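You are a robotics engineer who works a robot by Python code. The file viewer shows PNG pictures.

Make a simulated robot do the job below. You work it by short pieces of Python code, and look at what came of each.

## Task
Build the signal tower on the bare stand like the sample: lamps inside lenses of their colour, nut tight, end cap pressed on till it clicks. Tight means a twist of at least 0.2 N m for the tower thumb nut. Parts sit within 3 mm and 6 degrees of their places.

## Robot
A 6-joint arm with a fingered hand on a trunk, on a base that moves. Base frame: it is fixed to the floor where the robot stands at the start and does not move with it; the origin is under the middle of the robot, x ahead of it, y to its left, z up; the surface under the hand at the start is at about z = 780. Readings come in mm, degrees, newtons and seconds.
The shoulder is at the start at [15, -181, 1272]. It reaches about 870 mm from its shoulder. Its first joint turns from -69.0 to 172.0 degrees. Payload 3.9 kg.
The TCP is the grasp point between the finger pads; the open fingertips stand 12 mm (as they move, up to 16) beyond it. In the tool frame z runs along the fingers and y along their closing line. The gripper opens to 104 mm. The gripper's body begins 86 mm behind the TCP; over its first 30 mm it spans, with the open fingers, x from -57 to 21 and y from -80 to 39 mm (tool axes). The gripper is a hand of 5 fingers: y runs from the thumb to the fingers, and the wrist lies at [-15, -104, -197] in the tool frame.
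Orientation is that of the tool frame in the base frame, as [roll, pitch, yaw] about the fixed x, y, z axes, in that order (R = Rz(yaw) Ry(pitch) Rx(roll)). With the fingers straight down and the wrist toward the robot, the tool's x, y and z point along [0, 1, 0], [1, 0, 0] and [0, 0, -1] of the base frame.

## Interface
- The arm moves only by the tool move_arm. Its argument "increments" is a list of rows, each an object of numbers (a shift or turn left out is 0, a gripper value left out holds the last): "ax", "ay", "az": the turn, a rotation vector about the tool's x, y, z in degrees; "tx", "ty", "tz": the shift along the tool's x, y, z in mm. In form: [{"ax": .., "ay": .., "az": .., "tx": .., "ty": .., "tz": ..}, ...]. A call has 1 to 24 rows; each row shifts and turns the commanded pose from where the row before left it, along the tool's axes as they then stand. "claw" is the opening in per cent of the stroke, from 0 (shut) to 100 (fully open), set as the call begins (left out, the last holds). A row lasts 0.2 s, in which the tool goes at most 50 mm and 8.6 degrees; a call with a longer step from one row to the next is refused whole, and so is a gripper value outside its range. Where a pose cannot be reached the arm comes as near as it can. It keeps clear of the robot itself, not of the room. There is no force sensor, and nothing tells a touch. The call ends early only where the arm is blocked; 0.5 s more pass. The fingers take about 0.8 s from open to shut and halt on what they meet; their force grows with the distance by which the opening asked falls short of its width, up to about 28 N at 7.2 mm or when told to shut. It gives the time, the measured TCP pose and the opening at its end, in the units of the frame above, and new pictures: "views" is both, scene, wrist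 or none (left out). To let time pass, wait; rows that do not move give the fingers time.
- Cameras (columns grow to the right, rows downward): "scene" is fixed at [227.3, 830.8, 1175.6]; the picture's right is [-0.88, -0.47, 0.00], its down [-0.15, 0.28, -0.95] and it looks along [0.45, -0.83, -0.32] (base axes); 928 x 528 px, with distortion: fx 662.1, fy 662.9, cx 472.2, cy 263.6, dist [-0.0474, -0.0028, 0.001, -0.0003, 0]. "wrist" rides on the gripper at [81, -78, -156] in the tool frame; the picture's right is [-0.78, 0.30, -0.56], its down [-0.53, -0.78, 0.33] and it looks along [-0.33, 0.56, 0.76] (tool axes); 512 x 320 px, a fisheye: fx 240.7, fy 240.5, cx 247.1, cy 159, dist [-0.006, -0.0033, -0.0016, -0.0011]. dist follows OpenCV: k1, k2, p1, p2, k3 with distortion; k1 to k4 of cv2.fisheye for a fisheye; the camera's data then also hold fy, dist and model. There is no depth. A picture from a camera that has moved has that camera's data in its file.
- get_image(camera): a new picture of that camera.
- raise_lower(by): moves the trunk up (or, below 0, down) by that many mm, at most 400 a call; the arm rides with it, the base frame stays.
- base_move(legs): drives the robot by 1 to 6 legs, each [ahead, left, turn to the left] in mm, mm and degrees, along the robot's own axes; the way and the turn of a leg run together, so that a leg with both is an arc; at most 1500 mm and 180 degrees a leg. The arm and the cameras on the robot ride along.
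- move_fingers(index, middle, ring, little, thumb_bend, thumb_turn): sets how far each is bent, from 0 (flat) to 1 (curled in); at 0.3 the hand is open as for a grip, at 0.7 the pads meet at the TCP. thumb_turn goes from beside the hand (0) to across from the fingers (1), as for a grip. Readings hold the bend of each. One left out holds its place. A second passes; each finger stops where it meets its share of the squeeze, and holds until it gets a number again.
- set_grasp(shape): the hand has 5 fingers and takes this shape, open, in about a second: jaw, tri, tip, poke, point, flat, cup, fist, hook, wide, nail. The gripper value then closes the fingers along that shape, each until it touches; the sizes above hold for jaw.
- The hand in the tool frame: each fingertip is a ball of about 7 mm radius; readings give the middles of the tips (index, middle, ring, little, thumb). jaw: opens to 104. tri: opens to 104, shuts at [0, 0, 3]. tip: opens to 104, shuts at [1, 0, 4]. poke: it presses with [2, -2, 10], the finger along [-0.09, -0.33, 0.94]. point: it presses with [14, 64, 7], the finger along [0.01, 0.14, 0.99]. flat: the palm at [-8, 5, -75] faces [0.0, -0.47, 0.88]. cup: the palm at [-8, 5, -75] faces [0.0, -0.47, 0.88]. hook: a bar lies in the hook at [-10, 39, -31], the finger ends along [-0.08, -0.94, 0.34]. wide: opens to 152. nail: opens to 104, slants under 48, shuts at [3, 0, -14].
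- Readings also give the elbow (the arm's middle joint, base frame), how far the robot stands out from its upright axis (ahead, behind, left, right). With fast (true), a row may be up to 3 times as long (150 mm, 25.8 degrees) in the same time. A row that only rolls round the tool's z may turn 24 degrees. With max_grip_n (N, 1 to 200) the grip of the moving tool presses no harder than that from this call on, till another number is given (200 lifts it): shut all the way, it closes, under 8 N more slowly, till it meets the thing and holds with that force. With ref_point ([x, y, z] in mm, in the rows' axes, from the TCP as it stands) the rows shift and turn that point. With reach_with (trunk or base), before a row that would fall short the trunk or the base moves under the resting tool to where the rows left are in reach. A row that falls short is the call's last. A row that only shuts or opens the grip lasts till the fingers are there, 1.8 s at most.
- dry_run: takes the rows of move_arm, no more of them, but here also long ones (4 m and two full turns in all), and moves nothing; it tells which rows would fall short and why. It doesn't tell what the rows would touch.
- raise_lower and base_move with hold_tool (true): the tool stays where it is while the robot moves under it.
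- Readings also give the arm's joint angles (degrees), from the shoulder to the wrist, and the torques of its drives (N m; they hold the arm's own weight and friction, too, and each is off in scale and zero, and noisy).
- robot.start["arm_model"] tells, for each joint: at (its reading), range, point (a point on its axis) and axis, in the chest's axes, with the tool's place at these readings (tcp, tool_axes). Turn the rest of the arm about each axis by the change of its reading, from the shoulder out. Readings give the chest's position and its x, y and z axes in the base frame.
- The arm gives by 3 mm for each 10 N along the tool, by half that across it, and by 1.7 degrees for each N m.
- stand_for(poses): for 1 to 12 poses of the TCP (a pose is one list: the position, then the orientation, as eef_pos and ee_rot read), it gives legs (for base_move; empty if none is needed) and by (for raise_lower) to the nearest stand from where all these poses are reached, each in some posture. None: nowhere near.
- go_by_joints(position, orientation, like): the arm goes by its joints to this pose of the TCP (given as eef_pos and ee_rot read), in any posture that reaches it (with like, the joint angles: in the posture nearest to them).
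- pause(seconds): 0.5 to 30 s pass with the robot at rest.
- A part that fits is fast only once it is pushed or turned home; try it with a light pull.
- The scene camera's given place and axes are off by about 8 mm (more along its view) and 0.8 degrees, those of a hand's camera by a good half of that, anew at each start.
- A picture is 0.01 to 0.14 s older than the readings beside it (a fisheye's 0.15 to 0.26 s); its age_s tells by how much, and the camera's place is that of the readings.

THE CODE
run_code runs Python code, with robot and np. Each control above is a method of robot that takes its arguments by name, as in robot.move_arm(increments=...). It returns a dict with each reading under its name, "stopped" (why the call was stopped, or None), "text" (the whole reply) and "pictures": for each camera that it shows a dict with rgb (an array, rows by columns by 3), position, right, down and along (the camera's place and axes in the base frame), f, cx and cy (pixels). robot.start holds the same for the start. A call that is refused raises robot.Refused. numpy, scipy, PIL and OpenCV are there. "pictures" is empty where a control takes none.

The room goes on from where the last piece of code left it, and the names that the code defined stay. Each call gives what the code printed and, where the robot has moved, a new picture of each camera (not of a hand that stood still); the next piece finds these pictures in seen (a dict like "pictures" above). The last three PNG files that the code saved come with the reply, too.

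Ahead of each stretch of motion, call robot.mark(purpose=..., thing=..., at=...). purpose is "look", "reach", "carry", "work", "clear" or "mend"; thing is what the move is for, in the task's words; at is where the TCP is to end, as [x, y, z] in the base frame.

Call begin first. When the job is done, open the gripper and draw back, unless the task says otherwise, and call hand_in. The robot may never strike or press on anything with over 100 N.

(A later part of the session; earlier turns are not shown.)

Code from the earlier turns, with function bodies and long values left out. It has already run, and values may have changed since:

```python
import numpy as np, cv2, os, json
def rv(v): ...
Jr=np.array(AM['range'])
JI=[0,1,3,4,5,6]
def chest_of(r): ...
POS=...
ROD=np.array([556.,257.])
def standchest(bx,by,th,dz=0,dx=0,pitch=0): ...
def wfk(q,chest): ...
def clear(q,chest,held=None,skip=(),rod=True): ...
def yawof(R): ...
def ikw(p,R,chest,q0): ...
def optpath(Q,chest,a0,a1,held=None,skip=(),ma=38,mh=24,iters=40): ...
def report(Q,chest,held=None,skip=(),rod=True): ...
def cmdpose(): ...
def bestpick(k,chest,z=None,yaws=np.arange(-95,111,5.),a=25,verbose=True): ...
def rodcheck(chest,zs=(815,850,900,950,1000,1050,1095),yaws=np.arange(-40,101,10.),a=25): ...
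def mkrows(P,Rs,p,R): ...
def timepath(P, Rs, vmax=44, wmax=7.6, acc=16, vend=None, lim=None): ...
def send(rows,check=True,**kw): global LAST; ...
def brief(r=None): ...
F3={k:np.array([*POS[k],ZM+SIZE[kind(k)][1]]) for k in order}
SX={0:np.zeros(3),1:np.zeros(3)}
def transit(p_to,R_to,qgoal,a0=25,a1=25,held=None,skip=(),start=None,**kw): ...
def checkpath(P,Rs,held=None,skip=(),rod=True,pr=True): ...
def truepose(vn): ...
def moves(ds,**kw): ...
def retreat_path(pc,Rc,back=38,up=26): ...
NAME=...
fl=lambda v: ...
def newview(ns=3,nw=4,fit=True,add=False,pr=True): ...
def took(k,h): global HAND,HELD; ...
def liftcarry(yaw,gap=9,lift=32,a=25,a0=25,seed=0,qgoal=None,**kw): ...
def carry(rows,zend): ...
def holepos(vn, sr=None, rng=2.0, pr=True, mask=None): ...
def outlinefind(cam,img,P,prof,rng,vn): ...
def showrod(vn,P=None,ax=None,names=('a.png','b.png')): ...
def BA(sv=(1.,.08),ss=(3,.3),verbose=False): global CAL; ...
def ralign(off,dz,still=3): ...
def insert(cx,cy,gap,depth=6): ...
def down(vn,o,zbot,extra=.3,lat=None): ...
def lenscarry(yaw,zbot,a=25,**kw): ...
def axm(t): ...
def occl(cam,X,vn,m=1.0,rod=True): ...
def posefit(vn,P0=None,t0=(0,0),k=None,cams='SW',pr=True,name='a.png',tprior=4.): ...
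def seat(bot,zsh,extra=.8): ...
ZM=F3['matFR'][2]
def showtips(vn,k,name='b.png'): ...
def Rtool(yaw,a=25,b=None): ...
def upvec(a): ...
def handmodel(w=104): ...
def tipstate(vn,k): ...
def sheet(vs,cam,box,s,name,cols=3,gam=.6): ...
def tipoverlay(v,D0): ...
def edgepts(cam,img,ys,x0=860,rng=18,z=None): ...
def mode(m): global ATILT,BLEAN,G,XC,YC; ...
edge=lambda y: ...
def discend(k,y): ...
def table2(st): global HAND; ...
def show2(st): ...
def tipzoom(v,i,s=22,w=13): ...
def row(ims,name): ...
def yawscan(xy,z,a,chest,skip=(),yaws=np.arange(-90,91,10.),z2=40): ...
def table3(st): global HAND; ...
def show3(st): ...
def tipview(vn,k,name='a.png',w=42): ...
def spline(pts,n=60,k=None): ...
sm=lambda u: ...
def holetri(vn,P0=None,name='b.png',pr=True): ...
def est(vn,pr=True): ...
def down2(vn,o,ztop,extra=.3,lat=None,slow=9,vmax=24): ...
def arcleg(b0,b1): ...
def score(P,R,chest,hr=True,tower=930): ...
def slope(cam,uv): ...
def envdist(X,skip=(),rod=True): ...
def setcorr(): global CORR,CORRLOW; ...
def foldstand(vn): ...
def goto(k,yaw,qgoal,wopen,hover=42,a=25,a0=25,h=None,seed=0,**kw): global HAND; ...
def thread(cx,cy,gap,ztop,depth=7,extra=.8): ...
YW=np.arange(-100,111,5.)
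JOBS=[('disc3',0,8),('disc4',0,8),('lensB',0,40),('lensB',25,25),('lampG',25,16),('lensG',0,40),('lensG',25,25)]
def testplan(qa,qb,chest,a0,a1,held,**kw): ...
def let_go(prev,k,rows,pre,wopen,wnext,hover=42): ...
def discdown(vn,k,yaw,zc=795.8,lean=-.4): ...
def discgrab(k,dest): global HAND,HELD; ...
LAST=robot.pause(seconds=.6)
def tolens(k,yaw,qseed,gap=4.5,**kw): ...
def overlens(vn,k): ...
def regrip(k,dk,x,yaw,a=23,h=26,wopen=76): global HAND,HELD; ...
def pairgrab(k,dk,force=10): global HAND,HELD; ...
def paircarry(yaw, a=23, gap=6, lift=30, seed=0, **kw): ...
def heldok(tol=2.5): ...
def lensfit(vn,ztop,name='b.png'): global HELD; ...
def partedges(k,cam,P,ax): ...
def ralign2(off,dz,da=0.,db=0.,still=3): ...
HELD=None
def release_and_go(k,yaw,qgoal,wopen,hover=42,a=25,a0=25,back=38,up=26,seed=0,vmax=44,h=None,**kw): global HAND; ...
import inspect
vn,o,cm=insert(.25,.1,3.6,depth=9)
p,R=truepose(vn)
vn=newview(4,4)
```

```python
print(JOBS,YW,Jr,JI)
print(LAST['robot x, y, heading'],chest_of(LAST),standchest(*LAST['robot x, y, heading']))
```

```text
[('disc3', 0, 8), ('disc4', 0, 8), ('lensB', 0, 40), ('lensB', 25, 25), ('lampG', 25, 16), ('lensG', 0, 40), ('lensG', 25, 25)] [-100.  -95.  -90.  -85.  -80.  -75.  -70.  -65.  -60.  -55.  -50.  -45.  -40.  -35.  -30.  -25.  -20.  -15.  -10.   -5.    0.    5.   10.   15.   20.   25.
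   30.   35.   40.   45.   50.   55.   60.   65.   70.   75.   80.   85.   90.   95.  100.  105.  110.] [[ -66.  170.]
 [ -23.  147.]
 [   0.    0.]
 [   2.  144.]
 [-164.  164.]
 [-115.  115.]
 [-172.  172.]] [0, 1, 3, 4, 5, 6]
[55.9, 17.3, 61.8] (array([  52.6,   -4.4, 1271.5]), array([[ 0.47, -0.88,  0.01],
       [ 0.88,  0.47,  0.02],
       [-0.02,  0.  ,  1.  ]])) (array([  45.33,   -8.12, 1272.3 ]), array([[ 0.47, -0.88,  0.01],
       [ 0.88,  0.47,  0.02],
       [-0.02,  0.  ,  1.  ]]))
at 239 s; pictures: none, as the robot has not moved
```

```python
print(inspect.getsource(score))
JOBS=[('lampY',25,16),('disc2',0,8),('lensY',0,40),('lensY',23,26),('lampR',25,16),('lensR',25,22),('top',25,16),('nut',0,12),('nut',20,12),('end',0,9),('end',20,9)]
TAB3={};TOWER=940;LAMPTOP=966
for st in [(57,200,32),(57,230,25),(57,170,38),(57,260,20)]:show3(st)
```

```text
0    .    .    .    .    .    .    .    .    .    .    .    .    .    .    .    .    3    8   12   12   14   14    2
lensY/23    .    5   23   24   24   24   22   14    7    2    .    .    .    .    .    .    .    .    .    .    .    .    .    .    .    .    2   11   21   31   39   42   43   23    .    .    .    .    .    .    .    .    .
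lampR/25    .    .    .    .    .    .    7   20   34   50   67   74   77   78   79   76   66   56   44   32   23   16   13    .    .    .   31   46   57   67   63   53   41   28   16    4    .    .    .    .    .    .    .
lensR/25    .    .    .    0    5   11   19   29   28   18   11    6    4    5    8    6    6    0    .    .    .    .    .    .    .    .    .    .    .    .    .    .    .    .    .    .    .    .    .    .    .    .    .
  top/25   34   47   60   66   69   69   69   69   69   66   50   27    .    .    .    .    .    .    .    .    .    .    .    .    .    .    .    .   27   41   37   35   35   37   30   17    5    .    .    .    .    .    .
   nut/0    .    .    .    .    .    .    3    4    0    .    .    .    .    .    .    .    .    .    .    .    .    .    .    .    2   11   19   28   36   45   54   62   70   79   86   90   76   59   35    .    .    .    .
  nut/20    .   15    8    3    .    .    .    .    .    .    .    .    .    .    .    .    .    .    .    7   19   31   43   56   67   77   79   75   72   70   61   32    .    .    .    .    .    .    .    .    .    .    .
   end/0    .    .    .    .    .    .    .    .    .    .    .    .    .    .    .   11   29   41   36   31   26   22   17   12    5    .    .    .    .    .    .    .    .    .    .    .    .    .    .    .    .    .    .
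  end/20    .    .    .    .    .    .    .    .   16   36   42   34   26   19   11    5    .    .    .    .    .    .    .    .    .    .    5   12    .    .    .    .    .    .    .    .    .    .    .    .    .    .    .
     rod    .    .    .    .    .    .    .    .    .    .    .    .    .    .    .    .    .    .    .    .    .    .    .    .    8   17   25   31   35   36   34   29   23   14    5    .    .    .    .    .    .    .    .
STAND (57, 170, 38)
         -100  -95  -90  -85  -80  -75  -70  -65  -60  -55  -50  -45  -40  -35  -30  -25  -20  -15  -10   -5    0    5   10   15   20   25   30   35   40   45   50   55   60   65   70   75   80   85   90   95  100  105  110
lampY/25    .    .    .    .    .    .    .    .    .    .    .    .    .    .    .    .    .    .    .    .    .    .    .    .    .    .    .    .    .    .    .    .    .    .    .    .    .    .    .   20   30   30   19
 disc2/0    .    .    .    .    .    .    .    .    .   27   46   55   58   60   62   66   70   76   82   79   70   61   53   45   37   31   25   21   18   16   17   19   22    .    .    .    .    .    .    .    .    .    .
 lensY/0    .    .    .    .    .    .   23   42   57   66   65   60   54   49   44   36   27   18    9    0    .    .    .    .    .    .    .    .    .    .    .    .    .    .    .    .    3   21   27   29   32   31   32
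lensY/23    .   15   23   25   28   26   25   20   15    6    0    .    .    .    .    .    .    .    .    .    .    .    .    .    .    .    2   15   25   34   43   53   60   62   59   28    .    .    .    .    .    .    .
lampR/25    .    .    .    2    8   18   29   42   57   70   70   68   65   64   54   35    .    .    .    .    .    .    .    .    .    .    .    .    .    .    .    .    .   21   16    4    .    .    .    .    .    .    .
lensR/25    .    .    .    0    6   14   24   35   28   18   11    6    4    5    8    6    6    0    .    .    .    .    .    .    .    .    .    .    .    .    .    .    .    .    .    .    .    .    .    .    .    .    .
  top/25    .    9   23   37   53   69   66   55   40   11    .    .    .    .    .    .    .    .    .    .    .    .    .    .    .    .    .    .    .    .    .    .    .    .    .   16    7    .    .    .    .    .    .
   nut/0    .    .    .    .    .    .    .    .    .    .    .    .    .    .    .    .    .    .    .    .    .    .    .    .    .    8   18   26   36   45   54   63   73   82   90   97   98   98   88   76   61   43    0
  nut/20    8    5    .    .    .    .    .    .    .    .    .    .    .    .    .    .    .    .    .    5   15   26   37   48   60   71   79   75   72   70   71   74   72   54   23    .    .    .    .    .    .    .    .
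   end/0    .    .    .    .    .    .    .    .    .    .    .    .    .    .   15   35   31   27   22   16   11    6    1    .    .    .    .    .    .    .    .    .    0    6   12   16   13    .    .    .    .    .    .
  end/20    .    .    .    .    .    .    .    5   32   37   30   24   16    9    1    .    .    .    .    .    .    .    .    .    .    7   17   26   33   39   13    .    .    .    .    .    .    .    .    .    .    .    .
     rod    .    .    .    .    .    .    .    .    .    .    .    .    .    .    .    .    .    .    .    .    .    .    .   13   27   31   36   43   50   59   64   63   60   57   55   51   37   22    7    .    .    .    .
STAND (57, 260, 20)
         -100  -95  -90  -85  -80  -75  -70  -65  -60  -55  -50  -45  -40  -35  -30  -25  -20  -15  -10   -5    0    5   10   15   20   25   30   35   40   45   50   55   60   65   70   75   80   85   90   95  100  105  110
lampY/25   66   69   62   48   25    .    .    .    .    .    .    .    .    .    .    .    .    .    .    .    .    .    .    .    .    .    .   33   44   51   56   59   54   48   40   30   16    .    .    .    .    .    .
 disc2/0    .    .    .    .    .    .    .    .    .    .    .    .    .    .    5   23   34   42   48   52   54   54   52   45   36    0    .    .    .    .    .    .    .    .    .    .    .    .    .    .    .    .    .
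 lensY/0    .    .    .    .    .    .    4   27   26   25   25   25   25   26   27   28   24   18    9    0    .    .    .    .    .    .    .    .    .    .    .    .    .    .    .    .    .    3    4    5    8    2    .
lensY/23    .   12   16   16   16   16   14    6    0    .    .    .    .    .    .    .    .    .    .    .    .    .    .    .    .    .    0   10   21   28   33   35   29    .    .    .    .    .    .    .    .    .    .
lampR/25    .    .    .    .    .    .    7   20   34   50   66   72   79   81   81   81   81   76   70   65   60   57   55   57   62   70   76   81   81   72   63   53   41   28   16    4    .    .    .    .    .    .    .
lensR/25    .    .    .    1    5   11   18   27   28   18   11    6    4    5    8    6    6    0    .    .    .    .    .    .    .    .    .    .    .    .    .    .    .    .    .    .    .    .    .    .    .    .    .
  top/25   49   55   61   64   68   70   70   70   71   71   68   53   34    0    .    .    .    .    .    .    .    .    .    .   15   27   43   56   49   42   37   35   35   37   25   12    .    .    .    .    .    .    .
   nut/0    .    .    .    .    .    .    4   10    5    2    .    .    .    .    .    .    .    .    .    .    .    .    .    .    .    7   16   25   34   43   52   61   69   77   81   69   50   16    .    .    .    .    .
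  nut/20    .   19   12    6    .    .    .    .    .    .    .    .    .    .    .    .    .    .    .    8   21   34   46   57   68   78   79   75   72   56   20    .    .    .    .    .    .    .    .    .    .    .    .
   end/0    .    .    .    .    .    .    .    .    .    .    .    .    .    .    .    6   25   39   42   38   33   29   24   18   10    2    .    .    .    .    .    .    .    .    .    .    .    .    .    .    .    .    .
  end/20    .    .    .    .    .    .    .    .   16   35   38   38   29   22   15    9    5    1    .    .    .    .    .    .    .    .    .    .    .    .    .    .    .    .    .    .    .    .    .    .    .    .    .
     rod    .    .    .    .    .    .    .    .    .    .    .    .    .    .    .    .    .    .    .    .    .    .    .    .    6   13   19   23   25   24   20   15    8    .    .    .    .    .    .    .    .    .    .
at 239 s; pictures: none, as the robot has not moved
```

```python
for st in [(57,200,32),(57,190,33)]:show3(st)
```

```text
STAND (57, 200, 32)
         -100  -95  -90  -85  -80  -75  -70  -65  -60  -55  -50  -45  -40  -35  -30  -25  -20  -15  -10   -5    0    5   10   15   20   25   30   35   40   45   50   55   60   65   70   75   80   85   90   95  100  105  110
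lampY/25    0    .    .    .    .    .    .    .    .    .    .    .    .    .    .    .    .    .    .    .    .    .    .    .    .    .    .    .    .    .    .    .    .    .    6   31   39   46   51   54   41   29   16
 disc2/0    .    .    .    .    .    .    .    .    .    .   17   37   51   57   61   64   68   74   80   79   70   61   53   45   37   31   25   21   18   16   17    .    .    .    .    .    .    .    .    .    .    .    .
 lensY/0    .    .    .    .    .    .   20   40   52   51   51   51   51   49   44   36   27   18    9    0    .    .    .    .    .    .    .    .    .    .    .    .    .    .    .    .    3   16   19   23   22   23   21
lensY/23    .   16   23   25   28   26   25   20   15    6    0    .    .    .    .    .    .    .    .    .    .    .    .    .    .    .    5   14   23   32   42   50   53   52   34    .    .    .    .    .    .    .    .
lampR/25    .    .    .    .    1   10   22   35   50   67   72   72   72   71   64   49   30    .    .    .    .    .    .    .    .    .    .    .    .    4   20   35   41   28   16    4    .    .    .    .    .    .    .
lensR/25    .    .    .    0    5   13   22   32   28   19   11    6    4    5    8    6    6    0    .    .    .    .    .    .    .    .    .    .    .    .    .    .    .    .    .    .    .    .    .    .    .    .    .
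  top/25   13   26   39   54   68   68   68   67   53   35    .    .    .    .    .    .    .    .    .    .    .    .    .    .    .    .    .    .    .    .    .    .   25   37   31   19    8    .    .    .    .    .    .
   nut/0    .    .    .    .    .    .    .    .    .    .    .    .    .    .    .    .    .    .    .    .    .    .    .    .    1    9   18   27   36   46   56   65   73   80   88   95   98   86   72   55   31    .    .
  nut/20   15   10    3    .    .    .    .    .    .    .    .    .    .    .    .    .    .    .    .    6   17   28   40   51   63   75   79   75   72   70   71   71   50    7    .    .    .    .    .    .    .    .    .
   end/0    .    .    .    .    .    .    .    .    .    .    .    .    .    .    8   29   38   34   29   23   18   13    9    5    .    .    .    .    .    .    .    .    .    .    4    8    .    .    .    .    .    .    .
  end/20    .    .    .    .    .    .    .    1   29   42   36   29   22   14    6    .    .    .    .    .    .    .    .    .    .    2   11   19   26   21    .    .    .    .    .    .    .    .    .    .    .    .    .
     rod    .    .    .    .    .    .    .    .    .    .    .    .    .    .    .    .    .    .    .    .    .    .    .    7   21   36   45   52   60   64   62   59   55   46   35   23   10    .    .    .    .    .    .
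STAND (57, 190, 33)
         -100  -95  -90  -85  -80  -75  -70  -65  -60  -55  -50  -45  -40  -35  -30  -25  -20  -15  -10   -5    0    5   10   15   20   25   30   35   40   45   50   55   60   65   70   75   80   85   90   95  100  105  110
lampY/25    3    .    .    .    .    .    .    .    .    .    .    .    .    .    .    .    .    .    .    .    .    .    .    .    .    .    .    .    .    .    .    .    .    .    .   20   32   41   47   52   42   30   18
 disc2/0    .    .    .    .    .    .    .    .    .    .   20   39   53   58   61   64   69   74   80   79   70   61   53   45   37   31   25   21   18   16   17    0    .    .    .    .    .    .    .    .    .    .    .
 lensY/0    .    .    .    .    .    .   12   35   50   52   52   52   52   49   44   36   27   18    9    0    .    .    .    .    .    .    .    .    .    .    .    .    .    .    .    .    3   17   21   24   24   25   24
lensY/23    .    6   23   25   28   26   25   20   15    6    0    .    .    .    .    .    .    .    .    .    .    .    .    .    .    .    5   14   23   33   42   51   54   54   37    .    .    .    .    .    .    .    .
lampR/25    .    .    .    .    .    5   16   29   44   60   72   72   71   70   67   54   36    2    .    .    .    .    .    .    .    .    .    .    .    .   17   30   41   28   16    4    .    .    .    .    .    .    .
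lensR/25    .    .    .    0    5   13   22   32   28   19   11    6    4    5    8    6    6    0    .    .    .    .    .    .    .    .    .    .    .    .    .    .    .    .    .    .    .    .    .    .    .    .    .
  top/25   10   23   36   50   65   68   68   68   57   40    1    .    .    .    .    .    .    .    .    .    .    .    .    .    .    .    .    .    .    .    .    .   13   32   31   20    8    .    .    .    .    .    .
   nut/0    .    .    .    .    .    .    .    .    .    .    .    .    .    .    .    .    .    .    .    .    .    .    .    .    1    9   18   27   36   46   55   65   73   81   88   95   98   88   75   59   37    .    .
  nut/20   14    9    2    .    .    .    .    .    .    .    .    .    .    .    .    .    .    .    .    6   17   28   39   51   62   74   79   75   72   70   71   74   54   22    .    .    .    .    .    .    .    .    .
   end/0    .    .    .    .    .    .    .    .    .    .    .    .    .    .    .   24   37   32   27   22   17   12    7    3    .    .    .    .    .    .    .    .    .    0    6    8    .    .    .    .    .    .    .
  end/20    .    .    .    .    .    .    .    .   23   41   35   28   21   12    5    .    .    .    .    .    .    .    .    .    .    3   12   21   27   22    .    .    .    .    .    .    .    .    .    .    .    .    .
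     rod    .    .    .    .    .    .    .    .    .    .    .    .    .    .    .    .    .    .    .    .    .    .    .    4   17   32   45   52   60   64   63   60   56   47   36   25   12    .    .    .    .    .    .
at 239 s; pictures: none, as the robot has not moved
```

```python
JOBS=[('lampY',25,16),('disc2',0,8),('lensY',0,40),('lensY',23,26),('lampR',25,16),('lensR',25,22),('top',25,16)]
YW0=YW.copy();YW=np.array([-70,-65,-60,-10,10,30,50,55,60,65,70,80,85,90,95,100.]);TAB3={}
import time;t0=time.time()
for y,th in [(200,32),(200,37),(200,42),(185,31),(185,36),(185,41),(170,30),(170,35),(170,44),(215,40),(155,30)]:
    T=table3((57,y,th));f=lambda k,lo,hi:(int(T[k][(YW>=lo)&(YW<=hi)].max()),int(YW[(YW>=lo)&(YW<=hi)][T[k][(YW>=lo)&(YW<=hi)].argmax()]))
    print(y,th,'lampY',f('lampY/25',50,100),'disc',f('disc2/0',10,30),'lY0',f('lensY/0',80,100),'lY',f('lensY/23',50,70),'lampR',f('lampR/25',50,70),'lensR',f('lensR/25',-70,-60),'top',f('top/25',50,80),'rod',f('rod',50,80))
print(time.time()-t0);YW=YW0
```

```text
200 32 lampY (54, 95) disc (53, 10) lY0 (23, 95) lY (53, 60) lampR (41, 60) lensR (32, -65) top (37, 65) rod (62, 50)
200 37 lampY (38, 100) disc (53, 10) lY0 (29, 100) lY (59, 65) lampR (16, 70) lensR (35, -65) top (3, 80) rod (63, 55)
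200 42 lampY (-99, 50) disc (53, 10) lY0 (37, 100) lY (66, 65) lampR (-99, 50) lensR (38, -65) top (-99, 50) rod (52, 80)
185 31 lampY (56, 90) disc (53, 10) lY0 (23, 100) lY (53, 60) lampR (53, 55) lensR (31, -65) top (37, 65) rod (42, 50)
185 36 lampY (42, 100) disc (53, 10) lY0 (28, 100) lY (58, 65) lampR (28, 65) lensR (34, -65) top (18, 70) rod (64, 50)
185 41 lampY (-99, 50) disc (53, 10) lY0 (35, 100) lY (65, 65) lampR (-99, 50) lensR (38, -65) top (-99, 50) rod (58, 65)
170 30 lampY (62, 90) disc (53, 10) lY0 (24, 100) lY (53, 60) lampR (63, 50) lensR (31, -65) top (37, 65) rod (24, 50)
170 35 lampY (44, 100) disc (53, 10) lY0 (28, 100) lY (58, 65) lampR (37, 60) lensR (33, -65) top (32, 70) rod (63, 50)
170 44 lampY (-99, 50) disc (53, 10) lY0 (39, 100) lY (69, 70) lampR (-99, 50) lensR (38, -65) top (-99, 50) rod (57, 70)
215 40 lampY (22, 100) disc (53, 10) lY0 (34, 100) lY (63, 65) lampR (-99, 50) lensR (38, -65) top (-99, 50) rod (55, 70)
155 30 lampY (64, 90) disc (53, 10) lY0 (26, 100) lY (52, 60) lampR (63, 50) lensR (31, -65) top (37, 65) rod (15, 50)
6.757313013076782
at 239 s; pictures: none, as the robot has not moved
```

```python
st=(57,172,34.5);chC=standchest(*st);chC=(chC[0]+[5,0,0],chC[1]);HAND=handmodel(66);TOWER=940;LAMPTOP=966
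print('lensY a0');o=yawscan(POS['lensY'],ZM+38,0,chC,skip=('lensY',),yaws=np.arange(75,111,5.))
for y in (90.,95.,100.):
    tp,tR,da,dh,ds,sv=clear(o[y][0][None],chC,skip=('lensY',));print(y,da.round(),dh.argmin(),dh.min())
print('lensY a23');o=yawscan(POS['lensY'],ZM+26,23,chC,skip=('lensY',),yaws=np.arange(50,81,5.))
print('lampY');oY=yawscan(POS['lampY'],ZM+16,25,chC,skip=('lampY',),yaws=np.arange(70,111,5.))
HAND=handmodel(52);rodcheck(chC,zs=(950,1000,1050,1095),yaws=np.arange(30,91,10.),a=25)
print('a=0');rodcheck(chC,zs=(977,1020,1075),yaws=np.arange(-60,121,10.),a=0)
```

```text
lensY a0
80.0 [ 35.  10.   0.  69.  36. -78. -49.] {'arm': 13, 'hand': 4, 'own': 106, 'sv': 85, 'jm': 31, 'tall': 4}
85.0 [ 37.  11.   0.  66.  39. -80. -54.] {'arm': 19, 'hand': 14, 'own': 112, 'sv': 79, 'jm': 29, 'tall': 14}
90.0 [ 39.  11.   0.  63.  41. -82. -60.] {'arm': 24, 'hand': 24, 'own': 119, 'sv': 73, 'jm': 28, 'tall': 24}
95.0 [ 41.  11.   0.  59.  42. -84. -65.] {'arm': 27, 'hand': 31, 'own': 126, 'sv': 66, 'jm': 26, 'tall': 34}
100.0 [ 43.  11.   0.  55.  43. -86. -71.] {'arm': 29, 'hand': 31, 'own': 133, 'sv': 58, 'jm': 24, 'tall': 45}
105.0 [ 46.  11.   0.  50.  44. -87. -77.] {'arm': 29, 'hand': 31, 'own': 141, 'sv': 50, 'jm': 22, 'tall': 54}
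110.0 [ 50.  11.   0.  44.  44. -88. -83.] {'arm': 29, 'hand': 31, 'own': 148, 'sv': 39, 'jm': 20, 'tall': 62}
90.0 [[380. 348. 316. 283. 250. 213. 155. 171. 110.  81.  60.  43.  30.  24.  26.  33.  56.  95.  82.]] 15 24.02327700873115
95.0 [[381. 346. 314. 279. 245. 207. 150. 164. 106.  74.  55.  39.  29.  27.  32.  42.  66. 103.  88.]] 39 30.701150240692186
100.0 [[382. 345. 311. 275. 240. 200. 140. 155.  98.  67.  49.  36.  29.  31.  39.  51.  77. 111.  93.]] 23 30.704869192459
lensY a23
50.0 [ 33.  14.   0.  65.  45. -70. -17.] {'arm': 43, 'hand': 19, 'own': 114, 'sv': 73, 'jm': 37, 'tall': 34}
55.0 [ 36.  14.   0.  60.  48. -72. -24.] {'arm': 52, 'hand': 19, 'own': 122, 'sv': 66, 'jm': 37, 'tall': 40}
60.0 [ 40.  15.   0.  55.  50. -74. -30.] {'arm': 57, 'hand': 19, 'own': 131, 'sv': 57, 'jm': 35, 'tall': 46}
65.0 [ 43.  15.   0.  49.  51. -76. -37.] {'arm': 59, 'hand': 19, 'own': 140, 'sv': 46, 'jm': 33, 'tall': 53}
70.0 [ 49.  14.   0.  39.  51. -78. -44.] {'arm': 59, 'hand': 19, 'own': 149, 'sv': 31, 'jm': 31, 'tall': 60}
lampY
80.0 [-24.  73.   0.  72. 129. -73. -77.] {'arm': 88, 'hand': 9, 'own': 259, 'sv': 16, 'jm': 12, 'tall': 62}
85.0 [-20.  71.   0.  71. 123. -78. -77.] {'arm': 78, 'hand': 9, 'own': 256, 'sv': 23, 'jm': 23, 'tall': 61}
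90.0 [-16.  68.   0.  70. 117. -83. -79.] {'arm': 67, 'hand': 9, 'own': 253, 'sv': 27, 'jm': 31, 'tall': 60}
95.0 [-12.  66.   0.  70. 112. -88. -80.] {'arm': 56, 'hand': 9, 'own': 250, 'sv': 31, 'jm': 27, 'tall': 61}
100.0 [ -9.  64.   0.  69. 108. -93. -82.] {'arm': 44, 'hand': 9, 'own': 244, 'sv': 34, 'jm': 22, 'tall': 62}
105.0 [ -6.  62.   0.  69. 103. -97. -85.] {'arm': 32, 'hand': 9, 'own': 238, 'sv': 37, 'jm': 18, 'tall': 61}
110.0 [  -3.   60.    0.   69.   99. -101.  -87.] {'arm': 20, 'hand': 9, 'own': 232, 'sv': 39, 'jm': 14, 'tall': 59}
rod 30.0 [  7.  18.   0. 125.  31. -86.  29.] [  26.   25.    0.  133.   43. -107.   43.] {'arm': 70, 'hand': 2, 'own': 79, 'sv': 43, 'jm': 8, 'L': 145, 'turn': 0}
rod 40.0 [  9.  23.   0. 122.  43. -85.  22.] [  26.   31.    0.  130.   55. -102.   39.] {'arm': 70, 'hand': 2, 'own': 105, 'sv': 49, 'jm': 13, 'L': 145, 'turn': 0}
rod 50.0 [ 12.  27.   0. 119.  53. -86.  14.] [  28.   34.    0.  126.   65. -100.   31.] {'arm': 70, 'hand': 2, 'own': 119, 'sv': 56, 'jm': 15, 'L': 145, 'turn': 0}
rod 60.0 [ 15.  28.   0. 114.  60. -90.   5.] [  31.   35.    0.  121.   72. -102.   22.] {'arm': 70, 'hand': 2, 'own': 128, 'sv': 63, 'jm': 13, 'L': 145, 'turn': 0}
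rod 70.0 [ 20.  27.   0. 109.  66. -95.  -4.] [  35.   33.    0.  115.   78. -106.   13.] {'arm': 70, 'hand': 2, 'own': 131, 'sv': 70, 'jm': 9, 'L': 145, 'turn': 0}
rod 80.0 [  24.   25.    0.  103.   69. -101.  -14.] [  39.   31.    0.  109.   82. -111.    5.] {'arm': 70, 'hand': 2, 'own': 132, 'sv': 78, 'jm': 4, 'L': 145, 'turn': 0}
a=0
rod -30.0 [  24.  -23.    0.  103.  -57. -101.   46.] [  37.  -23.    0.  105.  -62. -112.   36.] {'arm': 68, 'hand': -4, 'own': -35, 'sv': 90, 'jm': 0, 'L': 98, 'turn': 0}
rod -20.0 [ 22. -23.   0. 107. -53. -98.  36.] [  35.  -23.    0.  109.  -57. -110.   27.] {'arm': 68, 'hand': -4, 'own': -43, 'sv': 86, 'jm': 0, 'L': 98, 'turn': 0}
rod -10.0 [ 20. -22.   0. 111. -47. -96.  27.] [  34.  -22.    0.  113.  -51. -110.   18.] {'arm': 68, 'hand': -4, 'own': -48, 'sv': 81, 'jm': 1, 'L': 98, 'turn': 0}
rod 0.0 [ 19. -20.   0. 115. -39. -96.  18.] [  34.  -20.    0.  117.  -44. -111.   10.] {'arm': 68, 'hand': -4, 'own': -48, 'sv': 77, 'jm': 3, 'L': 98, 'turn': 0}
rod 10.0 [ 19. -17.   0. 118. -31. -98.  10.] [  34.  -18.    0.  120.  -35. -113.    4.] {'arm': 68, 'hand': -4, 'own': -44, 'sv': 72, 'jm': 2, 'L': 98, 'turn': 0}
at 239 s; pictures: none, as the robot has not moved
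```

```python
LAMPTOP=928.8;HAND=handmodel(72);ch=chest_of(LAST);pc,Rc=cmdpose()
P1,R1=retreat_path(pc,Rc,48,32);P,Rs=timepath(P1,R1,vmax=24,acc=13);Q=checkpath(P,Rs);print(clear(Q,ch)[3].min(1).round(),P[-1]);qe=Q[-1]
b0=LAST['robot x, y, heading'];leg,path=arcleg(b0,(57,172,34.5));print(leg)
for s in path:
    c=standchest(*s);c=(c[0]+ch[0]-standchest(*b0)[0],c[1]);r=report(qe[None],c);tp=wfk(qe[None],c)[0][0]
    q,e=ikw(P[-1],Rs[-1],c,qe);r2=report(q,c)
    print(np.round(s),tp.round(),r['arm'],r['hand'],'| hold',q[0].round(),r2['arm'],r2['sv'],r2['jm'])
```

```text
rows 4 ikerr 0.0 {'arm': 72, 'hand': 8, 'own': 206, 'sv': 59, 'jm': 39, 'L': 48, 'turn': 0} max dq [3. 1. 0. 3. 2. 2. 2.]
[ 8. 15. 27. 34.] [605.49 251.4  958.42]
[117.07332974972046, 103.36883830803464, -27.299999999999997]
[56. 19. 62.] [606. 250. 962.] 80 35 | hold [ 15.  53.   0.  98.  84. -76.  -7.] 81 59 39
[53. 33. 59.] [612. 240. 962.] 84 37 | hold [ 18.  50.   0.  97.  82. -80.  -9.] 88 63 35
[50. 46. 57.] [618. 230. 962.] 88 41 | hold [ 20.  47.   0.  96.  81. -83. -11.] 95 66 32
[49. 60. 54.] [623. 220. 962.] 93 47 | hold [ 22.  44.   0.  95.  79. -86. -12.] 101 69 29
[48. 74. 52.] [628. 209. 962.] 97 53 | hold [ 24.  42.   0.  94.  78. -89. -14.] 108 72 26
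[47. 88. 49.] [633. 199. 962.] 93 61 | hold [ 26.  39.   0.  93.  76. -92. -15.] 111 74 23
[ 47. 103.  47.] [637. 188. 962.] 83 69 | hold [ 27.  37.   0.  93.  75. -94. -17.] 111 77 21
[ 48. 117.  44.] [641. 177. 962.] 73 78 | hold [ 29.  34.   0.  92.  74. -96. -18.] 111 78 19
[ 49. 131.  42.] [644. 165. 962.] 63 85 | hold [ 30.  32.   0.  91.  73. -99. -20.] 111 80 16
[ 51. 144.  39.] [647. 154. 962.] 54 73 | hold [  31.   30.    0.   91.   71. -101.  -21.] 111 82 14
[ 54. 158.  37.] [649. 143. 962.] 47 62 | hold [  32.   28.    0.   90.   70. -103.  -22.] 111 83 12
[ 57. 172.  34.] [651. 131. 962.] 41 50 | hold [  33.   26.    0.   90.   69. -105.  -24.] 111 85 10
at 239 s; pictures: scene, wrist
```

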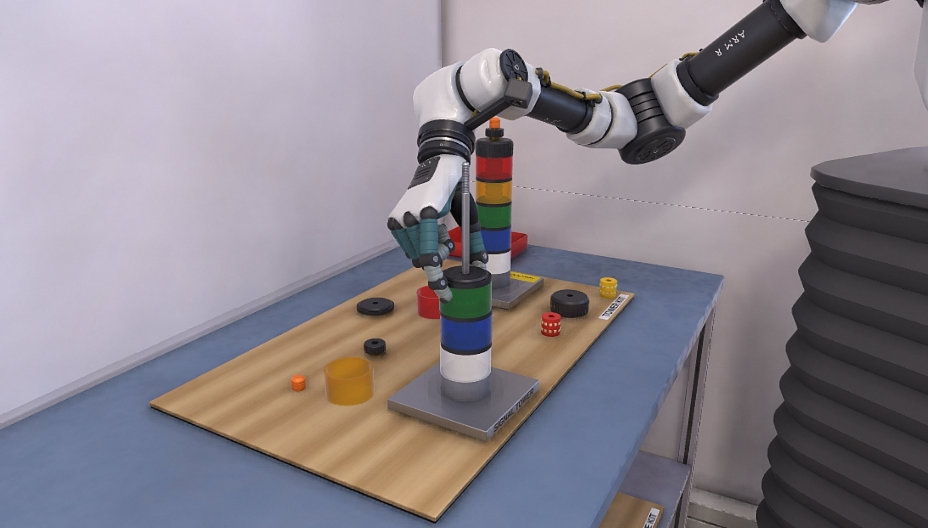

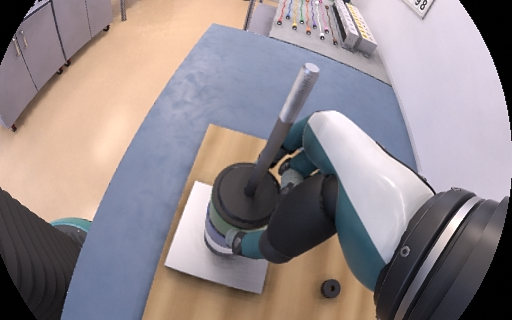

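```python
t=np.linspace(0,1,20)[:,None];xp=np.cross([0,0,1.],Rc[:,1]);xp/=np.linalg.norm(xp)
P1=pc-xp*48*t**1.1+np.array([0,0,46.])*t**1.25;P,Rs=timepath(P1,np.array([Rc]*20),vmax=24,acc=13);Q=checkpath(P,Rs);print(clear(Q,ch)[3].min(1).round(),P.round())
rows=mkrows(P,Rs,pc,Rc);assert robot.dry_run(increments=rows)['text'].startswith('every row')
robot.mark(purpose='clear',thing=NAME['disc4'],at=fl(P[-1]))
send([{}],check=False,claw=72/1.04,max_grip_n=9);send(rows,check=False);brief()
HELD=None;ATILT=25;PAIR=False;TOWER=940;LAMPTOP=940
robot.mark(purpose='reach',thing=NAME['lampY'],at=fl([*POS['lampY'],ZM+16]))
r=robot.base_move(legs=[leg]);LAST=r;print(r['stopped'],r['robot x, y, heading']);brief()
```

```text
rows 4 ikerr 0.0 {'arm': 74, 'hand': 8, 'own': 206, 'sv': 57, 'jm': 39, 'L': 56, 'turn': 0} max dq [3. 2. 0. 2. 3. 2. 1.]
[ 8. 17. 32. 41.] [[566. 256. 933.]
 [582. 254. 948.]
 [598. 252. 964.]
 [605. 251. 972.]]
t 241.3 p [605.5 252.2 972.8] yaw 84.0 up [ 0.39  0.01 -0.92] w 71.3 tips [-0.2, 42.4, 4.1] [-0.9, -44.3, 3.7] q [14.9, 55.1, 0.0, 99.0, 85.1, -75.6, -5.5] tq [10.47, 12.42, -0.92, 3.97, -0.28, 0.48, 0.0]
None [61.6, 173.9, 35.3]
t 243.6 p [654.7 140.9 972.3] yaw 57.6 up [ 0.39  0.01 -0.92] w 71.3 tips [-0.2, 42.4, 4.1] [-0.9, -44.3, 3.7] q [14.9, 55.0, 0.0, 99.0, 84.9, -75.7, -5.5] tq [11.08, 12.74, -0.91, 4.02, -0.16, 0.52, -0.03]
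at 244 s; pictures: scene, wrist
```

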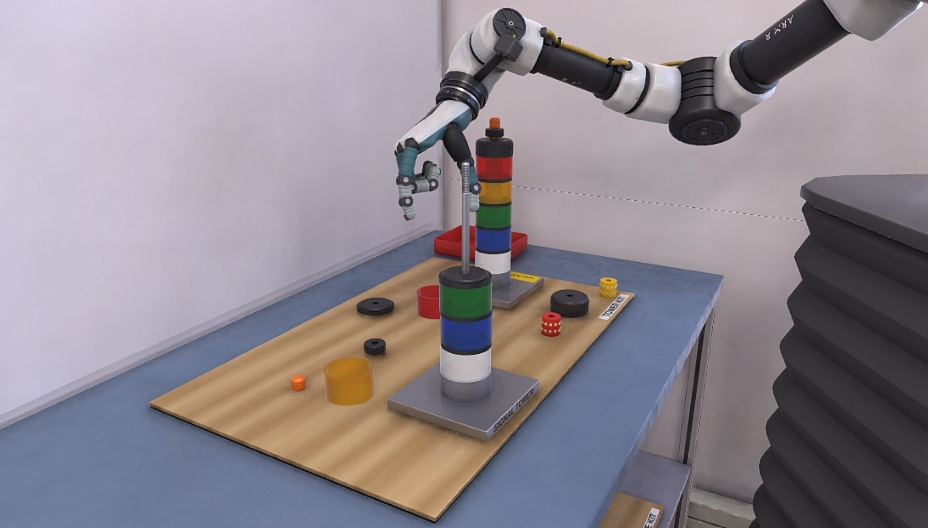

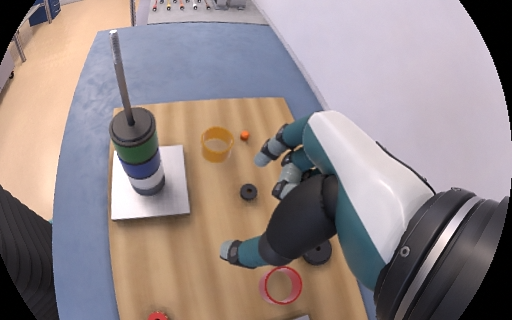

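```python
SX[4]=SX[3].copy();STAND_NOW=4
vn=newview(4,4);foldstand(vn);print(LAST['robot x, y, heading'],chest_of(LAST)[0],POS,ROD,ZM)
ch=chest_of(LAST);HAND=handmodel(46);B=bestpick('lampY',ch,yaws=np.arange(70,111,5.))
```

```text
v94 VX [-0.99  0.46 -0.09  0.03  0.05  0.06] lensY(0.1,0.0) disc2(0.0,0.2) lensR(-0.1,0.0) nut(0.2,-0.4) stc1(-0.1,-0.1) stc2(0.4,0.4) stc4(-0.1,0.0) matBL(-0.4,-0.1)
v94 VX [-0.3  -0.28 -0.1  -0.01  0.02  0.01] lensY(0.0,0.0) disc2(0.0,0.1) lensR(-0.1,-0.0) nut(0.2,-0.3) stc1(-0.1,-0.2) stc2(0.3,0.4) stc4(-0.1,0.0) matBL(-0.5,-0.1)
v94 VX [-0.09 -0.12 -0.03 -0.    0.01  0.01] lensY(-0.0,0.1) disc2(0.0,0.2) lensR(-0.1,0.0) nut(0.2,-0.3) stc1(-0.1,-0.2) stc2(0.3,0.5) stc4(-0.1,0.0) matBL(-0.4,-0.1)
SX [-1.34  1.51 -0.09] [ 0.71 -0.61 -0.  ]
[61.6, 173.9, 35.3] [  44.6  156.6 1272.7] {'base': (np.float64(813.2094671106038), np.float64(315.79903953912486)), 'lampW': (np.float64(601.0395000518765), np.float64(39.56760053177851)), 'lensW': (np.float64(765.438219183618), np.float64(392.90388904053725)), 'disc1': (np.float64(799.6247820706242), np.float64(94.05289302028993)), 'lampB': (np.float64(557.969427986144), np.float64(-116.17529597109296)), 'lensB': (np.float64(551.0286574587192), np.float64(384.0566450838292)), 'disc2': (np.float64(800.0227575039992), np.float64(94.4074002369356)), 'lampG': (np.float64(648.013844590349), np.float64(401.0719739877818)), 'lensG': (np.float64(716.8263827688124), np.float64(144.92601885408644)), 'disc3': (np.float64(807.9981017832278), np.float64(9.877287057546463)), 'lampY': (np.float64(515.6098570913418), np.float64(-132.71543089996916)), 'lensY': (np.float64(678.3143279488137), np.float64(307.8328746100916)), 'disc4': (np.float64(801.2975938470202), np.float64(-80.54079946961457)), 'lampR': (np.float64(540.6702764686017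), np.float64(43.078221279060585)), 'lensR': (np.float64(717.9595682983776), np.float64(56.694877593905005)), 'top': (np.float64(545.0187676909452), np.float64(-38.91548463446492)), 'nut': (np.float64(712.7850937851108), np.float64(213.01801186428335)), 'end': (np.float64(736.8094453330154), np.float64(327.8039264682526))} [555.61 256.68] 787.2973393066989
90.0 [-21.  71.   0.  71. 122. -80. -81.] {'arm': 68, 'hand': 10, 'own': 256, 'sv': 0, 'jm': 0, 'tall': 61}
95.0 [-17.  69.   0.  70. 117. -85. -82.] {'arm': 57, 'hand': 10, 'own': 254, 'sv': 15, 'jm': 20, 'tall': 62}
100.0 [-13.  67.   0.  70. 112. -90. -84.] {'arm': 45, 'hand': 10, 'own': 251, 'sv': 22, 'jm': 25, 'tall': 63}
105.0 [-10.  65.   0.  70. 108. -94. -86.] {'arm': 34, 'hand': 10, 'own': 247, 'sv': 26, 'jm': 21, 'tall': 62}
110.0 [ -8.  63.   0.  70. 103. -98. -88.] {'arm': 22, 'hand': 10, 'own': 241, 'sv': 30, 'jm': 17, 'tall': 60}
at 244 s; pictures: none, as the robot has not moved
```

```python
oY=yawscan(POS['lampY'],ZM+16,25,ch,skip=('lampY',),yaws=np.arange(90,106,2.))
rows,pre=goto('lampY',99.,oY[98.][0],46,ma=42,mh=30)
print(len(rows),robot.dry_run(increments=rows[:24])['text'][:200])
```

```text
90.0 [-19.  70.   0.  70. 121. -81. -80.] {'arm': 66, 'hand': 9, 'own': 255, 'sv': 23, 'jm': 25, 'tall': 59}
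92.0 [-18.  69.   0.  70. 119. -83. -81.] {'arm': 62, 'hand': 9, 'own': 254, 'sv': 25, 'jm': 28, 'tall': 59}
94.0 [-16.  69.   0.  70. 117. -85. -82.] {'arm': 57, 'hand': 9, 'own': 253, 'sv': 26, 'jm': 30, 'tall': 59}
96.0 [-15.  68.   0.  70. 115. -87. -82.] {'arm': 53, 'hand': 9, 'own': 252, 'sv': 28, 'jm': 28, 'tall': 60}
98.0 [-13.  67.   0.  69. 113. -89. -83.] {'arm': 48, 'hand': 9, 'own': 251, 'sv': 29, 'jm': 26, 'tall': 60}
100.0 [-12.  66.   0.  69. 111. -90. -84.] {'arm': 43, 'hand': 9, 'own': 249, 'sv': 31, 'jm': 25, 'tall': 61}
102.0 [-11.  65.   0.  69. 109. -92. -84.] {'arm': 39, 'hand': 9, 'own': 248, 'sv': 32, 'jm': 23, 'tall': 60}
104.0 [-10.  65.   0.  69. 107. -94. -85.] {'arm': 34, 'hand': 9, 'own': 245, 'sv': 33, 'jm': 21, 'tall': 60}
transit {'arm': 31, 'hand': 21, 'own': 223, 'sv': 25, 'jm': 31, 'L': 437, 'turn': 41} 12020
rows 13 ikerr 0.2 {'arm': 32, 'hand': 24, 'own': 226, 'sv': 23, 'jm': 30, 'L': 424, 'turn': 41} max dq [ 9.  6.  0.  7.  7.  8. 12.]
[[643.0, 140.0, 968.0, 58.0], [590.0, 133.0, 946.0, 64.0], [524.0, 106.0, 900.0, 73.0], [484.0, 51.0, 851.0, 83.0], [480.0, -29.0, 829.0, 92.0], [507.0, -99.0, 848.0, 97.0], [517.0, -131.0, 848.0, 99.0]]
16 every row is in reach
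fingertips at the last pose, as now bent (base frame): [[509.0, -89.0, 845.0], [544.0, -130.0, 887.0], [564.0, -131.0, 888.0], [577.0, -131.0, 889.0], [523.0, -175.0, 846.0]]
at 244 s; pictures: scene, wrist
```

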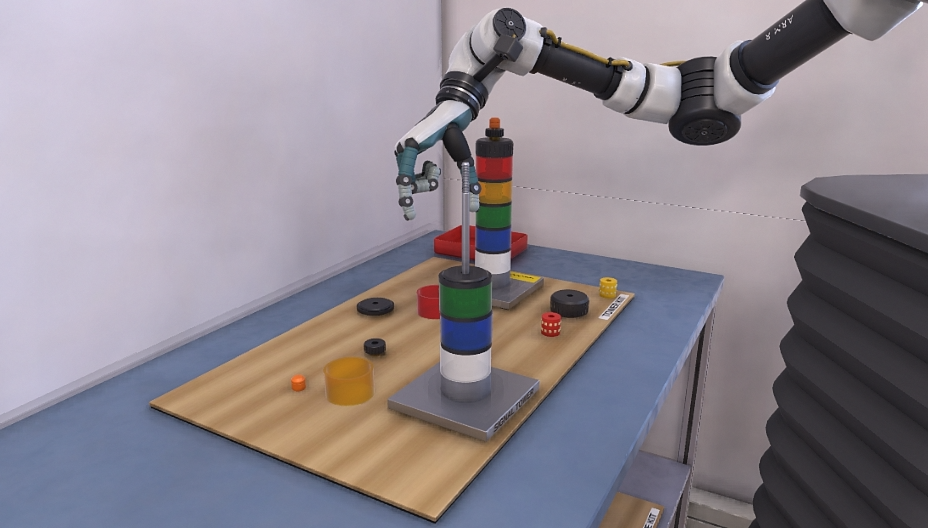

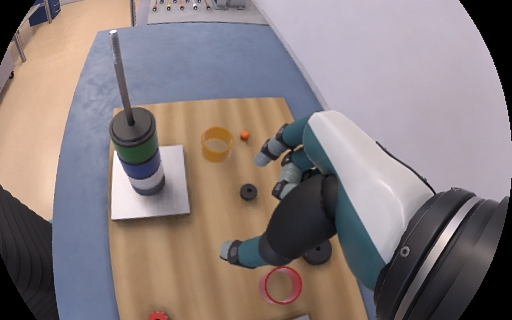

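```python
def rowinfo(rows,held=None,skip=(),rod=True):
    p,R=cmdpose();P=[];Rs=[]
    for r in rows:
        p=p+R@[r.get(k,0) for k in('tx','ty','tz')];R=R@rv([r.get(k,0) for k in('ax','ay','az')]);P.append(p);Rs.append(R)
    Q=checkpath(np.array(P),np.array(Rs),held,skip,rod);tp,tR,da,dh,ds,sv=clear(Q,chest_of(LAST),held,skip,rod)
    for i in range(len(Q)):
        if i==0 or np.abs(Q[i]-Q[i-1]).max()>.05:print(np.round(P[i]),round(float(yawof(Rs[i]))),Q[i].round(),'arm %d(%d) hand %d(%d) sv %d'%(da[i].min(),da[i].argmin(),dh[i].min(),dh[i].argmin(),sv[i]))
rowinfo(rows)
rows2,pre=goto('lampY',94.,oY[94.][0],46,hover=36,ma=42,mh=30,seed=1);rowinfo(rows2)
```

```text
rows 16 ikerr 0.2 {'arm': 32, 'hand': 24, 'own': 226, 'sv': 23, 'jm': 30, 'L': 424, 'turn': 41} max dq [ 9.  6.  0.  7.  7.  8. 12.]
[643. 140. 968.] 58 [ 13.  57.   0. 101.  87. -74.  -6.] arm 53(17) hand 63(14) sv 54
[622. 137. 960.] 61 [  8.  60.   0. 104.  90. -70.  -7.] arm 49(17) hand 62(14) sv 50
[590. 133. 946.] 64 [  0.  64.   0. 109.  94. -64.  -9.] arm 46(17) hand 65(14) sv 43
[555. 123. 925.] 69 [ -9.  70.   0. 112. 100. -57. -15.] arm 46(17) hand 59(20) sv 35
[524. 106. 900.] 73 [-17.  75.   0. 114. 106. -51. -23.] arm 48(17) hand 69(14) sv 29
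[500.  83. 874.] 78 [-24.  78.   0. 113. 112. -48. -34.] arm 45(17) hand 61(39) sv 26
[484.  51. 851.] 83 [-29.  80.   0. 109. 119. -48. -46.] arm 45(17) hand 51(29) sv 25
[477.  13. 834.] 87 [-32.  81.   0. 103. 125. -52. -59.] arm 47(17) hand 33(28) sv 26
[480. -29. 829.] 92 [-33.  82.   0.  96. 130. -58. -69.] arm 40(16) hand 28(29) sv 25
[493. -69. 838.] 95 [-34.  85.   0.  89. 134. -65. -78.] arm 31(16) hand 23(39) sv 22
[507. -99. 848.] 97 [-31.  84.   0.  83. 134. -73. -82.] arm 37(16) hand 24(39) sv 23
[ 514. -121.  849.] 98 [-26.  80.   0.  78. 129. -79. -83.] arm 45(16) hand 27(39) sv 27
[ 517. -131.  848.] 99 [-24.  79.   0.  75. 127. -83. -84.] arm 50(16) hand 31(39) sv 29
transit {'arm': 31, 'hand': 22, 'own': 223, 'sv': 25, 'jm': 30, 'L': 444, 'turn': 38} 13966
rows 13 ikerr 0.2 {'arm': 32, 'hand': 23, 'own': 226, 'sv': 21, 'jm': 27, 'L': 430, 'turn': 37} max dq [ 9.  6.  0.  8.  7.  9. 13.]
[[643.0, 140.0, 968.0, 59.0], [588.0, 133.0, 944.0, 65.0], [522.0, 105.0, 897.0, 74.0], [483.0, 47.0, 849.0, 84.0], [484.0, -36.0, 831.0, 92.0], [516.0, -103.0, 852.0, 95.0], [517.0, -131.0, 842.0, 94.0]]
rows 16 ikerr 0.2 {'arm': 32, 'hand': 23, 'own': 226, 'sv': 21, 'jm': 27, 'L': 430, 'turn': 37} max dq [ 9.  6.  0.  8.  7.  9. 13.]
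[643. 140. 968.] 59 [ 13.  57.   0. 101.  87. -74.  -6.] arm 53(17) hand 63(14) sv 54
[621. 137. 959.] 61 [  7.  60.   0. 104.  90. -70.  -7.] arm 49(17) hand 62(14) sv 50
[588. 133. 944.] 65 [ -0.  64.   0. 109.  94. -64.  -9.] arm 46(17) hand 66(14) sv 43
[552. 123. 923.] 69 [ -9.  70.   0. 112. 100. -57. -15.] arm 46(17) hand 58(20) sv 35
[522. 105. 897.] 74 [-17.  75.   0. 114. 106. -51. -24.] arm 48(17) hand 70(14) sv 29
[497.  81. 872.] 79 [-24.  78.   0. 112. 112. -48. -35.] arm 45(17) hand 60(39) sv 26
[483.  47. 849.] 84 [-29.  80.   0. 109. 120. -49. -48.] arm 45(17) hand 49(29) sv 25
[478.   7. 834.] 88 [-32.  82.   0. 103. 126. -53. -60.] arm 47(17) hand 32(28) sv 25
[484. -36. 831.] 92 [-34.  83.   0.  95. 131. -59. -71.] arm 38(16) hand 29(29) sv 24
[499. -74. 843.] 94 [-35.  86.   0.  88. 137. -65. -79.] arm 31(16) hand 22(39) sv 20
[ 516. -103.  852.] 95 [-30.  84.   0.  81. 134. -73. -81.] arm 41(16) hand 28(39) sv 23
[ 521. -125.  849.] 95 [-26.  81.   0.  76. 131. -78. -82.] arm 53(16) hand 29(39) sv 26
[ 517. -131.  842.] 94 [-27.  79.   0.  75. 131. -79. -83.] arm 59(16) hand 26(39) sv 28
at 244 s; pictures: scene, wrist
```

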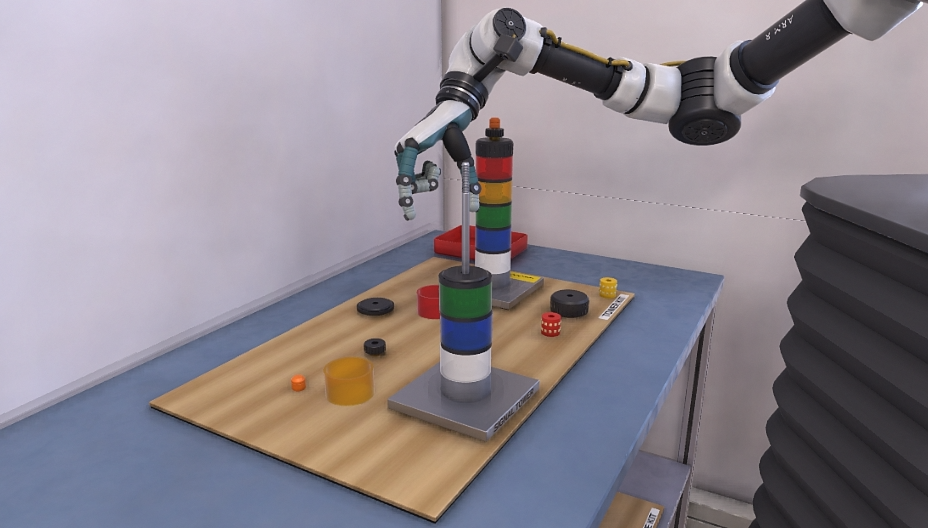

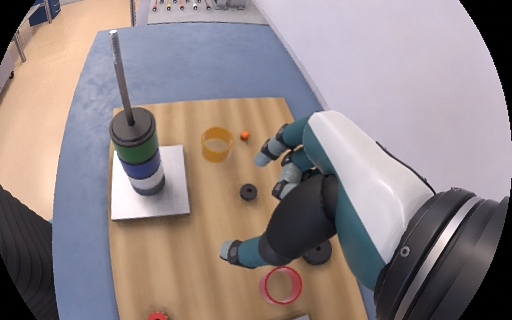

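```python
ABUMP=0.;APK=1.
def aprof(a0,a1,N):
    t=np.linspace(0,1,N);return a0+(a1-a0)*t+ABUMP*np.sin(np.pi*t**APK)**2
SRC_optpath=inspect.getsource(optpath).replace('aa=np.linspace(a0,a1,N)','aa=aprof(a0,a1,N)');exec(SRC_optpath,globals())
SRC_transit=inspect.getsource(transit).replace('np.linspace(a0,a1,len(yw))','aprof(a0,a1,len(yw))');exec(SRC_transit,globals())
for ab in (-14,10):
    ABUMP=ab;APK=1.5
    rows2,pre=goto('lampY',96.,oY[96.][0],46,hover=40,ma=42,mh=30,seed=1);rowinfo(rows2)
```

```text
transit {'arm': 40, 'hand': 15, 'own': 223, 'sv': 23, 'jm': 6, 'L': 430, 'turn': 125} 26150
rows 21 ikerr 0.2 {'arm': 41, 'hand': 21, 'own': 226, 'sv': 16, 'jm': 8, 'L': 424, 'turn': 123} max dq [ 8.  4.  0.  4.  5.  5. 11.]
[[650.0, 136.0, 974.0, 60.0], [635.0, 112.0, 981.0, 70.0], [614.0, 76.0, 992.0, 85.0], [598.0, 40.0, 1002.0, 99.0], [587.0, 6.0, 1010.0, 114.0], [582.0, -30.0, 1012.0, 128.0], [574.0, -91.0, 988.0, 139.0], [557.0, -137.0, 928.0, 130.0], [538.0, -142.0, 890.0, 116.0], [523.0, -136.0, 860.0, 102.0], [517.0, -131.0, 846.0, 96.0]]
rows 24 ikerr 0.2 {'arm': 41, 'hand': 21, 'own': 226, 'sv': 16, 'jm': 8, 'L': 424, 'turn': 123} max dq [ 8.  4.  0.  4.  5.  5. 11.]
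[650. 136. 974.] 60 [ 15.  56.   0.  98.  87. -77.  -8.] arm 55(17) hand 62(14) sv 55
[644. 127. 977.] 64 [ 15.  57.   0.  97.  91. -79. -12.] arm 55(17) hand 58(14) sv 53
[635. 112. 981.] 70 [ 16.  59.   0.  96.  96. -82. -18.] arm 53(18) hand 54(14) sv 51
[624.  94. 987.] 77 [ 16.  61.   0.  94. 100. -87. -25.] arm 49(18) hand 51(14) sv 50
[614.  76. 992.] 85 [ 17.  63.   0.  93. 104. -92. -32.] arm 48(18) hand 48(13) sv 48
[605.  58. 998.] 92 [ 17.  65.   0.  93. 106. -96. -38.] arm 50(18) hand 47(12) sv 47
[ 598.   40. 1002.] 99 [  16.   67.    0.   93.  109. -100.  -45.] arm 53(18) hand 44(12) sv 45
[ 592.   23. 1006.] 106 [  15.   69.    0.   93.  111. -102.  -52.] arm 56(18) hand 43(12) sv 43
[ 587.    6. 1010.] 114 [  14.   71.    0.   93.  112. -104.  -59.] arm 60(18) hand 44(12) sv 40
[ 584.  -11. 1012.] 121 [  12.   74.    0.   93.  114. -105.  -68.] arm 64(18) hand 43(37) sv 36
[ 582.  -30. 1012.] 128 [   9.   77.    0.   93.  116. -106.  -77.] arm 65(18) hand 40(37) sv 31
[ 579.  -55. 1007.] 135 [   5.   81.    0.   92.  117. -107.  -87.] arm 62(18) hand 38(11) sv 26
[574. -91. 988.] 139 [  -3.   85.    0.   89.  118. -105.  -98.] arm 49(18) hand 20(11) sv 18
[ 566. -121.  958.] 136 [ -11.   87.    0.   85.  119. -100. -102.] arm 42(18) hand 21(11) sv 15
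[ 557. -137.  928.] 130 [ -12.   83.    0.   81.  117. -100.  -99.] arm 48(18) hand 28(11) sv 21
[ 548. -142.  908.] 123 [-13.  80.   0.  78. 117. -98. -95.] arm 42(16) hand 39(10) sv 25
[ 538. -142.  890.] 116 [-15.  79.   0.  77. 119. -95. -91.] arm 40(16) hand 47(10) sv 26
[ 530. -139.  874.] 109 [-18.  79.   0.  76. 122. -91. -88.] arm 45(16) hand 51(23) sv 27
[ 523. -136.  860.] 102 [-22.  79.   0.  75. 125. -86. -85.] arm 50(16) hand 40(23) sv 28
[ 519. -133.  851.] 98 [-24.  79.   0.  75. 128. -82. -84.] arm 53(16) hand 33(23) sv 28
[ 517. -131.  846.] 96 [-26.  80.   0.  75. 130. -80. -84.] arm 56(16) hand 29(39) sv 27
transit {'arm': 39, 'hand': 27, 'own': 223, 'sv': 27, 'jm': 24, 'L': 437, 'turn': 38} 9681
rows 13 ikerr 0.2 {'arm': 39, 'hand': 28, 'own': 227, 'sv': 25, 'jm': 22, 'L': 423, 'turn': 38} max dq [10.  6.  0.  8. 11.  9. 14.]
[[643.0, 140.0, 968.0, 58.0], [587.0, 132.0, 941.0, 62.0], [520.0, 104.0, 892.0, 69.0], [481.0, 40.0, 849.0, 74.0], [479.0, -46.0, 841.0, 80.0], [514.0, -107.0, 853.0, 91.0], [517.0, -131.0, 846.0, 96.0]]
rows 16 ikerr 0.2 {'arm': 39, 'hand': 28, 'own': 227, 'sv': 25, 'jm': 22, 'L': 423, 'turn': 38} max dq [10.  6.  0.  8. 11.  9. 14.]
[643. 140. 968.] 58 [ 12.  57.   0. 101.  87. -74.  -6.] arm 53(17) hand 62(14) sv 54
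[620. 137. 958.] 60 [  6.  60.   0. 105.  90. -69.  -6.] arm 48(17) hand 61(14) sv 49
[587. 132. 941.] 62 [ -3.  66.   0. 110.  94. -61.  -7.] arm 46(17) hand 65(14) sv 41
[551. 122. 918.] 66 [-13.  73.   0. 113. 100. -52. -13.] arm 47(17) hand 60(20) sv 32
[520. 104. 892.] 69 [-21.  78.   0. 113. 109. -45. -22.] arm 46(17) hand 70(14) sv 26
[496.  77. 867.] 72 [-28.  81.   0. 110. 120. -43. -35.] arm 44(17) hand 60(39) sv 24
[481.  40. 849.] 74 [-32.  82.   0. 104. 132. -47. -49.] arm 49(17) hand 41(31) sv 25
[474.  -3. 840.] 76 [-35.  83.   0.  96. 139. -54. -60.] arm 42(16) hand 32(32) sv 25
[479. -46. 841.] 80 [-35.  83.   0.  88. 142. -62. -67.] arm 39(16) hand 29(31) sv 25
[499. -84. 849.] 86 [-32.  83.   0.  82. 139. -71. -73.] arm 41(16) hand 28(39) sv 25
[ 514. -107.  853.] 91 [-28.  82.   0.  78. 134. -76. -78.] arm 47(16) hand 29(39) sv 25
[ 519. -122.  850.] 94 [-27.  81.   0.  76. 132. -78. -82.] arm 53(16) hand 28(39) sv 26
[ 517. -131.  846.] 96 [-26.  80.   0.  75. 130. -80. -84.] arm 56(16) hand 29(39) sv 27
at 244 s; pictures: scene, wrist
```

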